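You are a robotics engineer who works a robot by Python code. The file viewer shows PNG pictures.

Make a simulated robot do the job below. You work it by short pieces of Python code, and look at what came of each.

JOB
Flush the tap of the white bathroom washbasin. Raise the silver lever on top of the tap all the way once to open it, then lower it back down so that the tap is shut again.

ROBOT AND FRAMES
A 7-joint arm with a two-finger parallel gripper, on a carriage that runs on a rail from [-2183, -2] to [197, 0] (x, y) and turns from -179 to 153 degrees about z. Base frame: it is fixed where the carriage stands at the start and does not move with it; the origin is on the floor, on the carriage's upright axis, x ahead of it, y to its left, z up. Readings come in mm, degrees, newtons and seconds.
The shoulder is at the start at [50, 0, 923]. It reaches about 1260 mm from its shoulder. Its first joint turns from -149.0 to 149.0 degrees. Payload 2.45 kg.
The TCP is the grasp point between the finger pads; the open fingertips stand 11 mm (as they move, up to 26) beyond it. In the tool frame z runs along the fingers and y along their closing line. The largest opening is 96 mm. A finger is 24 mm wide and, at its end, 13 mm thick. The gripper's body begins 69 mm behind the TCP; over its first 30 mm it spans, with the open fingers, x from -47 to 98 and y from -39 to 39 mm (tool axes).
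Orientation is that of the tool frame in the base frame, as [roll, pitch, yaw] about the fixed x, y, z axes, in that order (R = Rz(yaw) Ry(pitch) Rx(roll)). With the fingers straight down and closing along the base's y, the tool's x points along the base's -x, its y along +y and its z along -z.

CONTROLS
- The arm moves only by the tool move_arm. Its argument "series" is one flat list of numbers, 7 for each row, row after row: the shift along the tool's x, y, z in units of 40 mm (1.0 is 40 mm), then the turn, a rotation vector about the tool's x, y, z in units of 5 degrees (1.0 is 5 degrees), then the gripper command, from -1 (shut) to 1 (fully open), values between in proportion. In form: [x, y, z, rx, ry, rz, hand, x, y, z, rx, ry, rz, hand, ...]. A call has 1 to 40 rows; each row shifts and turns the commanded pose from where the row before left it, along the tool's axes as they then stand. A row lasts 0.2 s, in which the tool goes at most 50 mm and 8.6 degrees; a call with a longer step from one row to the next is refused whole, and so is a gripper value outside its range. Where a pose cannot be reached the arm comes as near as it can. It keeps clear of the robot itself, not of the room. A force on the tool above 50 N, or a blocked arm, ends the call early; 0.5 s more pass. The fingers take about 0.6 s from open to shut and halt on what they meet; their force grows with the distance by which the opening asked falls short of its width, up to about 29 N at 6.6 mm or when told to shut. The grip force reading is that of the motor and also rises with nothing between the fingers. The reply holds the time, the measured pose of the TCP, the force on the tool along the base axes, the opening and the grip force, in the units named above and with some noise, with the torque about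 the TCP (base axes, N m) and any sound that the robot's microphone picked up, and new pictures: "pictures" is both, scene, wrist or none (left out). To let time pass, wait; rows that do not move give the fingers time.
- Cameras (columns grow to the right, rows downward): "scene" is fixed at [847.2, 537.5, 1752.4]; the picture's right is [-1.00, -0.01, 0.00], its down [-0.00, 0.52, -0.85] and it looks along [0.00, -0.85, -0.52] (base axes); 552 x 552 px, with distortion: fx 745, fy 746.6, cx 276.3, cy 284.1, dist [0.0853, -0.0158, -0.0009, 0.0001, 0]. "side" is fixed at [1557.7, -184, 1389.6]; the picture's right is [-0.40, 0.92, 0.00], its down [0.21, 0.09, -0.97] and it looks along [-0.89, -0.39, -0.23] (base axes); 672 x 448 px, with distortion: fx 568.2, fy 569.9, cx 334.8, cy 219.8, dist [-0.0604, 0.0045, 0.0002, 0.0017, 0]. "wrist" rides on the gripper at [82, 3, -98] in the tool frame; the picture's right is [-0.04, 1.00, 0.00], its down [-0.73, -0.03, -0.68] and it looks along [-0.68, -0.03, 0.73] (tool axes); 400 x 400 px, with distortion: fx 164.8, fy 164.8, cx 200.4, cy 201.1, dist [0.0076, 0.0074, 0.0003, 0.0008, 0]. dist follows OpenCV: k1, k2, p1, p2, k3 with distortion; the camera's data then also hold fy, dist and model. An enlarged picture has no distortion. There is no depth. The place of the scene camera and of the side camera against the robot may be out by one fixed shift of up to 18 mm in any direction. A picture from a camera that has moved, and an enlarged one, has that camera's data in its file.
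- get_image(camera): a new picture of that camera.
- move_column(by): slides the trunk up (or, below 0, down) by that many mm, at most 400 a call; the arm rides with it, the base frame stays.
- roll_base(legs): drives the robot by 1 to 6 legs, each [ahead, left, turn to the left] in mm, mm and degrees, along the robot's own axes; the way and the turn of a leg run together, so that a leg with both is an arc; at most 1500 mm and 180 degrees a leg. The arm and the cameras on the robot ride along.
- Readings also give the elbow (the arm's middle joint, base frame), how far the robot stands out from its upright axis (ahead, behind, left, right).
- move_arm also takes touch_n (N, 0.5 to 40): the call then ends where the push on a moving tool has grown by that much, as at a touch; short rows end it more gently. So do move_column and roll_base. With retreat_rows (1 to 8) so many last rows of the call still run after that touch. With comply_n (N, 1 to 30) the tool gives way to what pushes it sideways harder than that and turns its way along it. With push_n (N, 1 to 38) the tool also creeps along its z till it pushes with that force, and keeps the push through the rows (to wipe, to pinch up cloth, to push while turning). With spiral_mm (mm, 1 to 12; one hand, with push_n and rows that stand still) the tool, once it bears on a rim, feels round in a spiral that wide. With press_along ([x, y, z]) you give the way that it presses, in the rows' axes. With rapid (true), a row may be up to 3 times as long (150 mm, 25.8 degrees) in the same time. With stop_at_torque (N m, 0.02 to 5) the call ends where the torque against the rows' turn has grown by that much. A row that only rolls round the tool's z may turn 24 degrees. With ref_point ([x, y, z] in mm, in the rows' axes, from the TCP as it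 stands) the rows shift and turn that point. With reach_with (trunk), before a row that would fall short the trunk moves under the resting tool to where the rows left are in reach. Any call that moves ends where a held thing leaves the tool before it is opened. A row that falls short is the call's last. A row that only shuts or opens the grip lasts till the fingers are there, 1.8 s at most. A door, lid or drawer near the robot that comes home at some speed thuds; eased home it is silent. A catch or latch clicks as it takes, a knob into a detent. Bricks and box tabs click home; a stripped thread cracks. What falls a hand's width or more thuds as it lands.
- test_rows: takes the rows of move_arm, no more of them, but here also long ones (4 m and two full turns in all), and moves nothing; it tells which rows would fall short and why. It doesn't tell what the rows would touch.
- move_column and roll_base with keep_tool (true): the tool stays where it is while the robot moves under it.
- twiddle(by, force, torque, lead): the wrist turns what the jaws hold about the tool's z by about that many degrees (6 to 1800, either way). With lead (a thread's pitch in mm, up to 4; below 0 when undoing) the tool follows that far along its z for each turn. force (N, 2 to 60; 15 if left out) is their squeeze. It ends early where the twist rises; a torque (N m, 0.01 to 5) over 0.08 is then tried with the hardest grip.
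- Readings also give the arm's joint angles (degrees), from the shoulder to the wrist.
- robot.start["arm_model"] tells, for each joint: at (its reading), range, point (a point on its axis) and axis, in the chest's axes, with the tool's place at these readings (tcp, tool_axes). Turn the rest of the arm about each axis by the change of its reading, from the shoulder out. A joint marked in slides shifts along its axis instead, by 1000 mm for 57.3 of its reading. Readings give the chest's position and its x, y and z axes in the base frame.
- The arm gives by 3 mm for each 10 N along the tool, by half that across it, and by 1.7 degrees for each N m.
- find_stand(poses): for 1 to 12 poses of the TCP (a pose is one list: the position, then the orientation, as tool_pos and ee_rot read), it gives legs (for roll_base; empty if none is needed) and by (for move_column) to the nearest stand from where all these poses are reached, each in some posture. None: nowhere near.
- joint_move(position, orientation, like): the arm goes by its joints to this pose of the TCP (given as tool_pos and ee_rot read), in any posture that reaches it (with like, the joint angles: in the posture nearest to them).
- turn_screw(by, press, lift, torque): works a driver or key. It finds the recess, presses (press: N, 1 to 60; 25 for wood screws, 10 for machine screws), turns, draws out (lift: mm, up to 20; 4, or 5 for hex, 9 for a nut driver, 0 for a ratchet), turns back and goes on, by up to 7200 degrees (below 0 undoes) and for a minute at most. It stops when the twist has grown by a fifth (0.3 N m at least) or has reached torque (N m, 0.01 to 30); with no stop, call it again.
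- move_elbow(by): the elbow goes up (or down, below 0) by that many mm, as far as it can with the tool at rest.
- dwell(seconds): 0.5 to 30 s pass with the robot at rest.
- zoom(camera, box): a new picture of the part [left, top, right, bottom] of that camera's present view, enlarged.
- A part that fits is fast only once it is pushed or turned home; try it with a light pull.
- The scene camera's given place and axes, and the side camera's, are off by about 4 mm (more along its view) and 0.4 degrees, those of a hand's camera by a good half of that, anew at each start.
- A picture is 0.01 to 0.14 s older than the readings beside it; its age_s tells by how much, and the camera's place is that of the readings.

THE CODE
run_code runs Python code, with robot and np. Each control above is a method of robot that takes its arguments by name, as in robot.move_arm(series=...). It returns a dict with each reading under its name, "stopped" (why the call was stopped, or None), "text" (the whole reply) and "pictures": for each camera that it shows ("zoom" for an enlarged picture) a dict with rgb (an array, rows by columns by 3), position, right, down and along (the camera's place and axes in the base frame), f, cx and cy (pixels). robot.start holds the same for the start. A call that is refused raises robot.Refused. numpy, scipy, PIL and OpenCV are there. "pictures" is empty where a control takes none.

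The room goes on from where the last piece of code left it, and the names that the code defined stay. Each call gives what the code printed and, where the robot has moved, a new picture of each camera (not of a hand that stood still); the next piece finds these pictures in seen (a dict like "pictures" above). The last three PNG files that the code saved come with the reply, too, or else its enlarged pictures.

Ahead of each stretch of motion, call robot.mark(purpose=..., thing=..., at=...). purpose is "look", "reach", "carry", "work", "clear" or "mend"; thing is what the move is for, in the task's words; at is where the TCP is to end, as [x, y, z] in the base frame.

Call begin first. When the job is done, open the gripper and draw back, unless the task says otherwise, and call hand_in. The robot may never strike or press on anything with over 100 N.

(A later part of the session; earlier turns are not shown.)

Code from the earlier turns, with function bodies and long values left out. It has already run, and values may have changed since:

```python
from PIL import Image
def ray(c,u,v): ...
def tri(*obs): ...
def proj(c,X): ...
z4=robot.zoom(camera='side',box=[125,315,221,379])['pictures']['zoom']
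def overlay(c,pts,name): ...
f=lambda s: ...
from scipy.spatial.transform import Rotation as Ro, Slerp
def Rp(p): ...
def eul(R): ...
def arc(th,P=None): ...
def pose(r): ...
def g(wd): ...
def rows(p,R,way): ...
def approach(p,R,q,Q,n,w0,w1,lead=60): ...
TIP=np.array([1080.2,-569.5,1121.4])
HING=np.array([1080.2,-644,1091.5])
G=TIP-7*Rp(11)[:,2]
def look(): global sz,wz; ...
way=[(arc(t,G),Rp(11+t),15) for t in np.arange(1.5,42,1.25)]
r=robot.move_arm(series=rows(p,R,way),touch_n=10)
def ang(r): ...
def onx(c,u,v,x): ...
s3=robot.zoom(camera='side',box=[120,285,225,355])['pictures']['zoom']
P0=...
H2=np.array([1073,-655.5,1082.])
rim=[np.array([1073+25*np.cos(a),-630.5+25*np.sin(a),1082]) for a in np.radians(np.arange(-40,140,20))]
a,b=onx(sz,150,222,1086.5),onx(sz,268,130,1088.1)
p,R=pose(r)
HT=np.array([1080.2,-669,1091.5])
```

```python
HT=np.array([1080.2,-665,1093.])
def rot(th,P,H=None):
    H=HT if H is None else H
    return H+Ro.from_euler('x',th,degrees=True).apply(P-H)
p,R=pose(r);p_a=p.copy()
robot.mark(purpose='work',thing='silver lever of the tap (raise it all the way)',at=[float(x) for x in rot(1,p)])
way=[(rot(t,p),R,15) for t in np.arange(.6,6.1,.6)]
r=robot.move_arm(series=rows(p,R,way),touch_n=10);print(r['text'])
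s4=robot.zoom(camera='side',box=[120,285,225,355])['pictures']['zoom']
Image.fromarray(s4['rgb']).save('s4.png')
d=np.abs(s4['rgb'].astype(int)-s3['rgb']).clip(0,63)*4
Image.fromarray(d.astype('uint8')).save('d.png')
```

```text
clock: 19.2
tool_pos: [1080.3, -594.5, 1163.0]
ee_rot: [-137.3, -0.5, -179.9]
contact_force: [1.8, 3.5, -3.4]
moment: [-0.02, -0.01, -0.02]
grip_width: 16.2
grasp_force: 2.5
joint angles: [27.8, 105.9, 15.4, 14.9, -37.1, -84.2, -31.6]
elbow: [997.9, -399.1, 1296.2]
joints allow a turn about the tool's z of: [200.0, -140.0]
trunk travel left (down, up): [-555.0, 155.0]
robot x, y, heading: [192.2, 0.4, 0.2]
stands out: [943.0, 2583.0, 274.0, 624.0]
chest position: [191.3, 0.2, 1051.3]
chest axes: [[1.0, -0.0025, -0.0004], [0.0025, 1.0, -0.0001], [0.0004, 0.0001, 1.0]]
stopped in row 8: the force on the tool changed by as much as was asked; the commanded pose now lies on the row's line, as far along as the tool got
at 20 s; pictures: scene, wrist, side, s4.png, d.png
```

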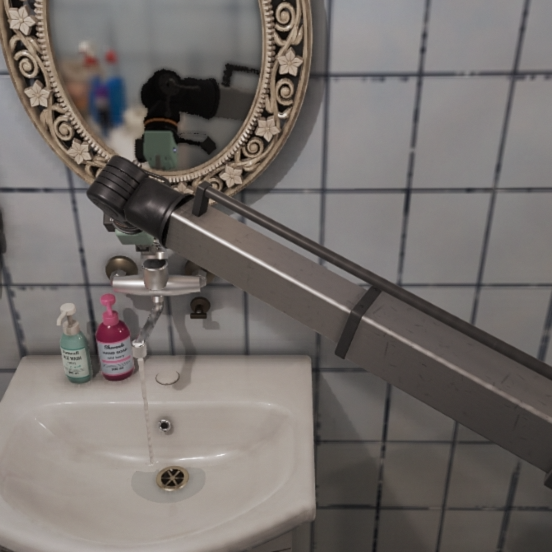

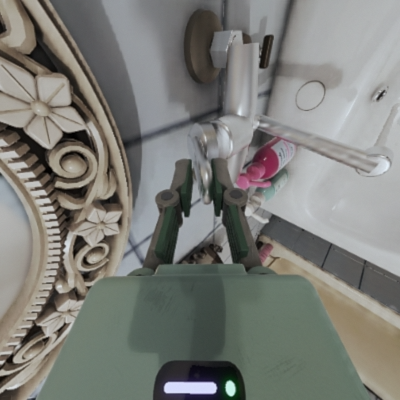

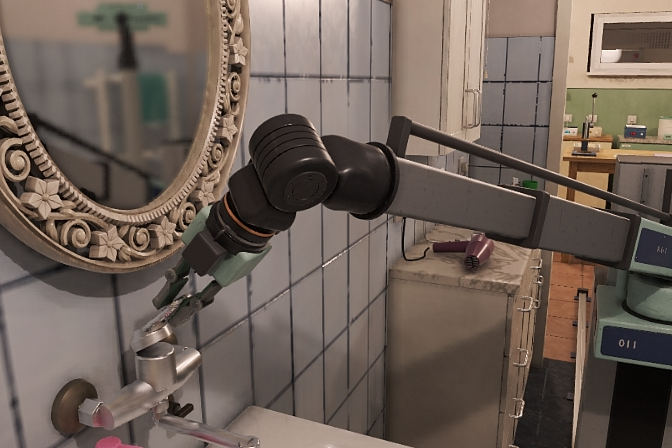

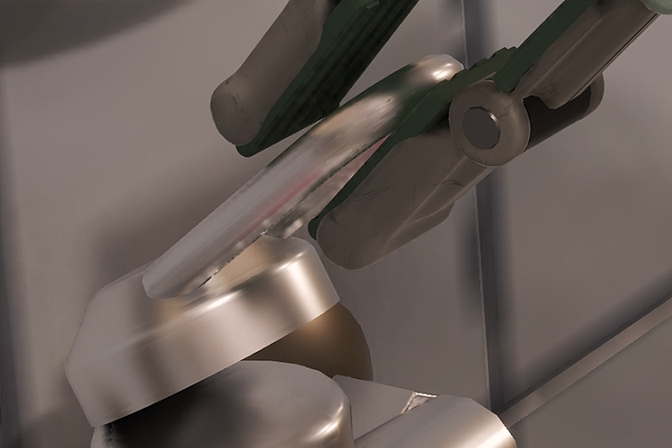

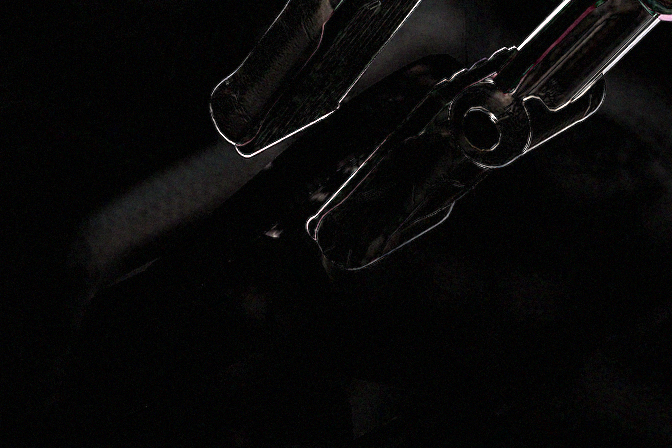

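```python
p,R=pose(r)
robot.mark(purpose='work',thing='silver lever of the tap (lower it to shut the tap)',at=[float(x) for x in arc(-2.5,G)])
ts=list(np.arange(33,2,-2.0))+list(np.arange(1.5,-9.1,-1.0))
way=[(arc(t,G),Rp(11+max(t,0)),15) for t in ts]
r=robot.move_arm(series=rows(p,R,way),touch_n=13);print(r['text']);print(ang(r))
s5=robot.zoom(camera='side',box=[125,315,221,379])['pictures']['zoom']
overlay(s5,P0+rim,'s5.png')
d=np.abs(s5['rgb'].astype(int)-z4['rgb']).clip(0,63)*4
Image.fromarray(d.astype('uint8')).save('d.png')
```

```text
clock: 25.5
tool_pos: [1079.3, -561.9, 1120.1]
ee_rot: [-100.0, 0.1, -179.8]
contact_force: [0.4, -1.2, 4.5]
moment: [-0.04, 0.05, 0.0]
grip_width: 15.6
grasp_force: 2.4
joint angles: [22.4, 96.8, 13.3, 12.8, -76.4, -69.0, -11.2]
elbow: [988.9, -310.0, 1148.4]
joints allow a turn about the tool's z of: [180.0, -160.0]
trunk travel left (down, up): [-555.0, 155.0]
robot x, y, heading: [192.2, 0.4, 0.2]
stands out: [938.0, 2583.0, 274.0, 590.0]
chest position: [190.6, 0.2, 1051.1]
chest axes: [[1.0, -0.0021, 0.0003], [0.0021, 1.0, 0.0], [-0.0003, 0.0, 1.0]]
stopped in row 27: the force on the tool changed by as much as was asked; the commanded pose now lies on the row's line, as far along as the tool got
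(np.float64(-1.7939978430077836), np.float64(-0.9999447037412938))
at 26 s; pictures: scene, wrist, side, s5.png, d.png
```

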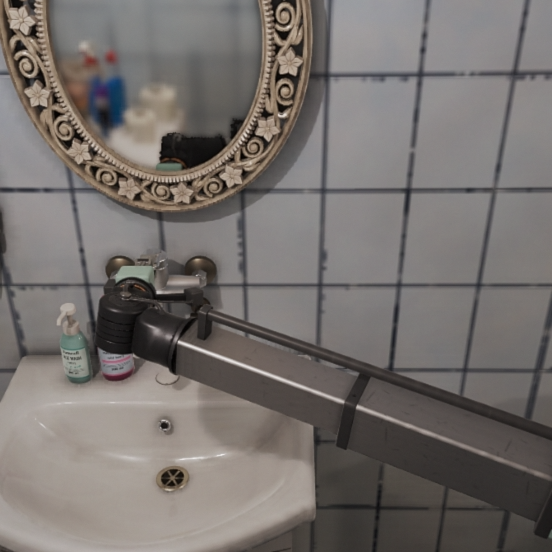

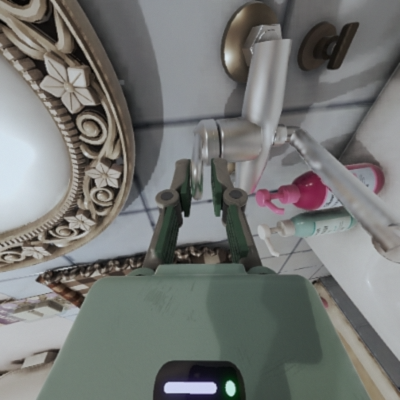

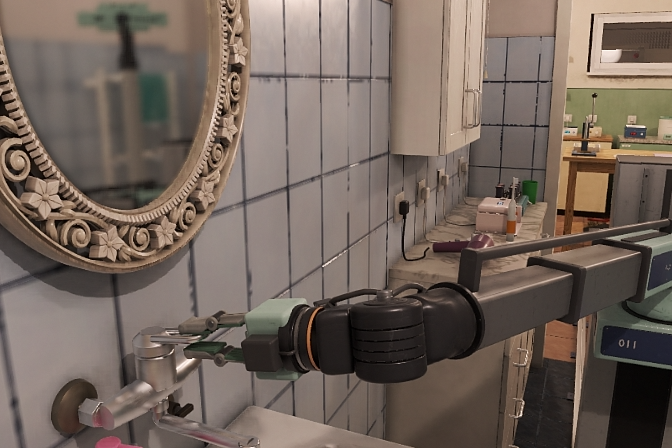

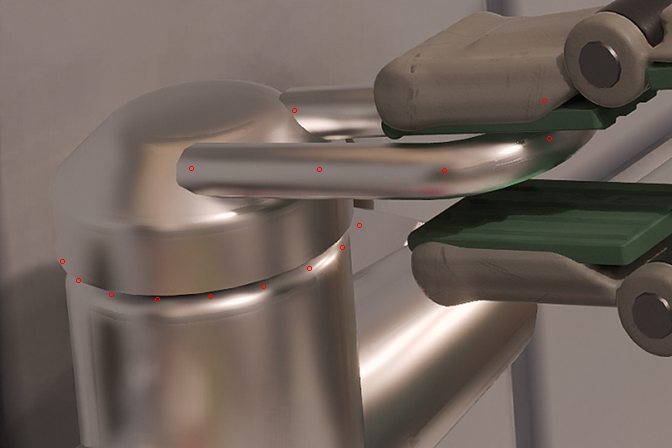

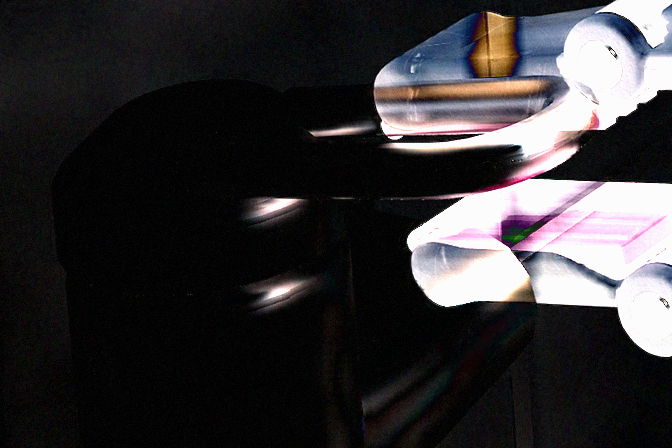

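```python
p,R=pose(r)
E=p-150*R[:,2]
robot.mark(purpose='clear',thing='silver lever of the tap',at=[float(x) for x in E])
way=[(p,R,32),(p,R,45)];n=8
for i in range(1,n+1):
    t=i/n;s=t*t*(3-2*t);way.append((p+(E-p)*s,R,min(96,45+9*i)))
r=robot.move_arm(series=rows(p,R,way));print(r['text'])
s6=robot.zoom(camera='side',box=[125,315,221,379])['pictures']['zoom']
overlay(s6,P0,'s6.png')
d=np.abs(s6['rgb'].astype(int)-z4['rgb']).clip(0,63)*4
Image.fromarray(d.astype('uint8')).save('d.png')
Image.fromarray(robot.zoom(camera='scene',box=[20,230,320,530])['pictures']['zoom']['rgb']).save('c6.png')
```

```text
clock: 28.9
tool_pos: [1080.4, -413.5, 1147.6]
ee_rot: [-100.7, 0.2, 179.7]
contact_force: [-0.5, -0.3, 0.0]
moment: [0.01, 0.01, -0.01]
grip_width: 95.8
grasp_force: 0.0
joint angles: [13.3, 99.0, 12.1, 11.6, -77.1, -78.8, -11.4]
elbow: [985.0, -180.8, 1173.6]
joints allow a turn about the tool's z of: [180.0, -160.0]
trunk travel left (down, up): [-555.0, 155.0]
robot x, y, heading: [192.2, 0.4, 0.2]
stands out: [938.0, 2583.0, 274.0, 434.0]
chest position: [190.9, 0.1, 1051.2]
chest axes: [[1.0, -0.0022, 0.0], [0.0022, 1.0, 0.0], [0.0, 0.0, 1.0]]
at 29 s; pictures: scene, wrist, side, s6.png, d.png, c6.png
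```

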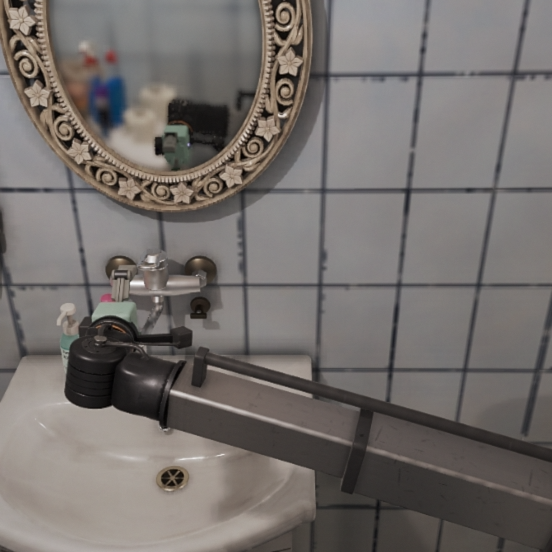

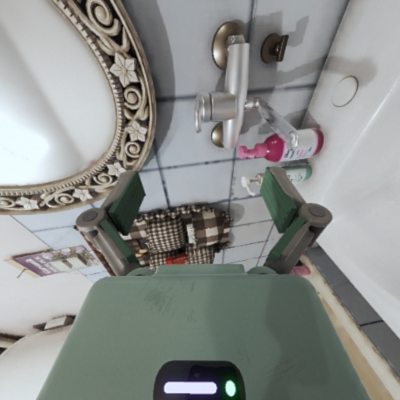

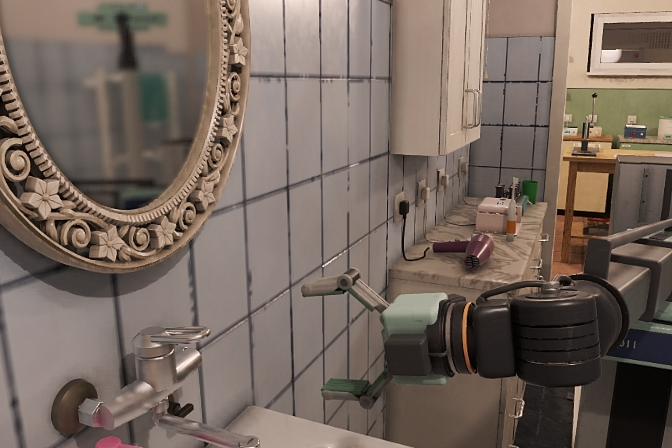

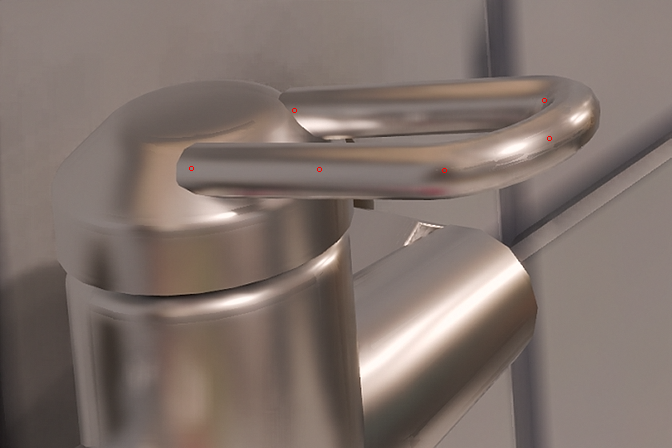

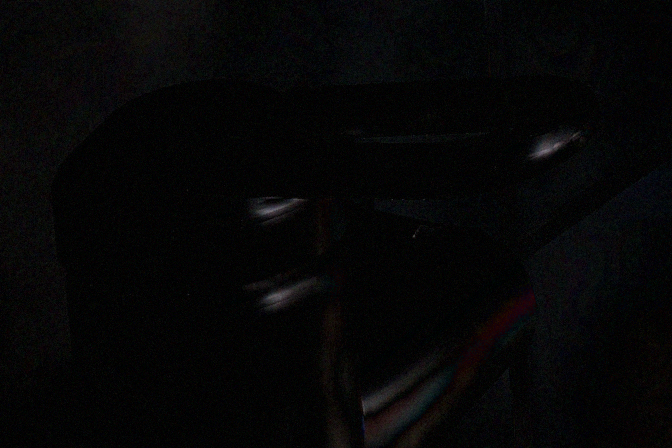

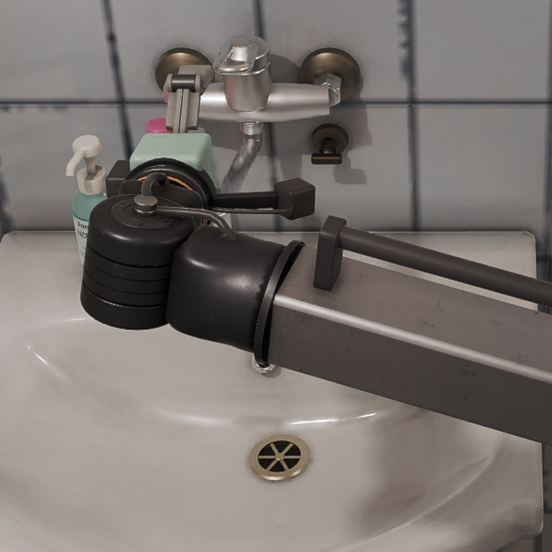

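Request:
hand_in()

```text
Handed in.
```

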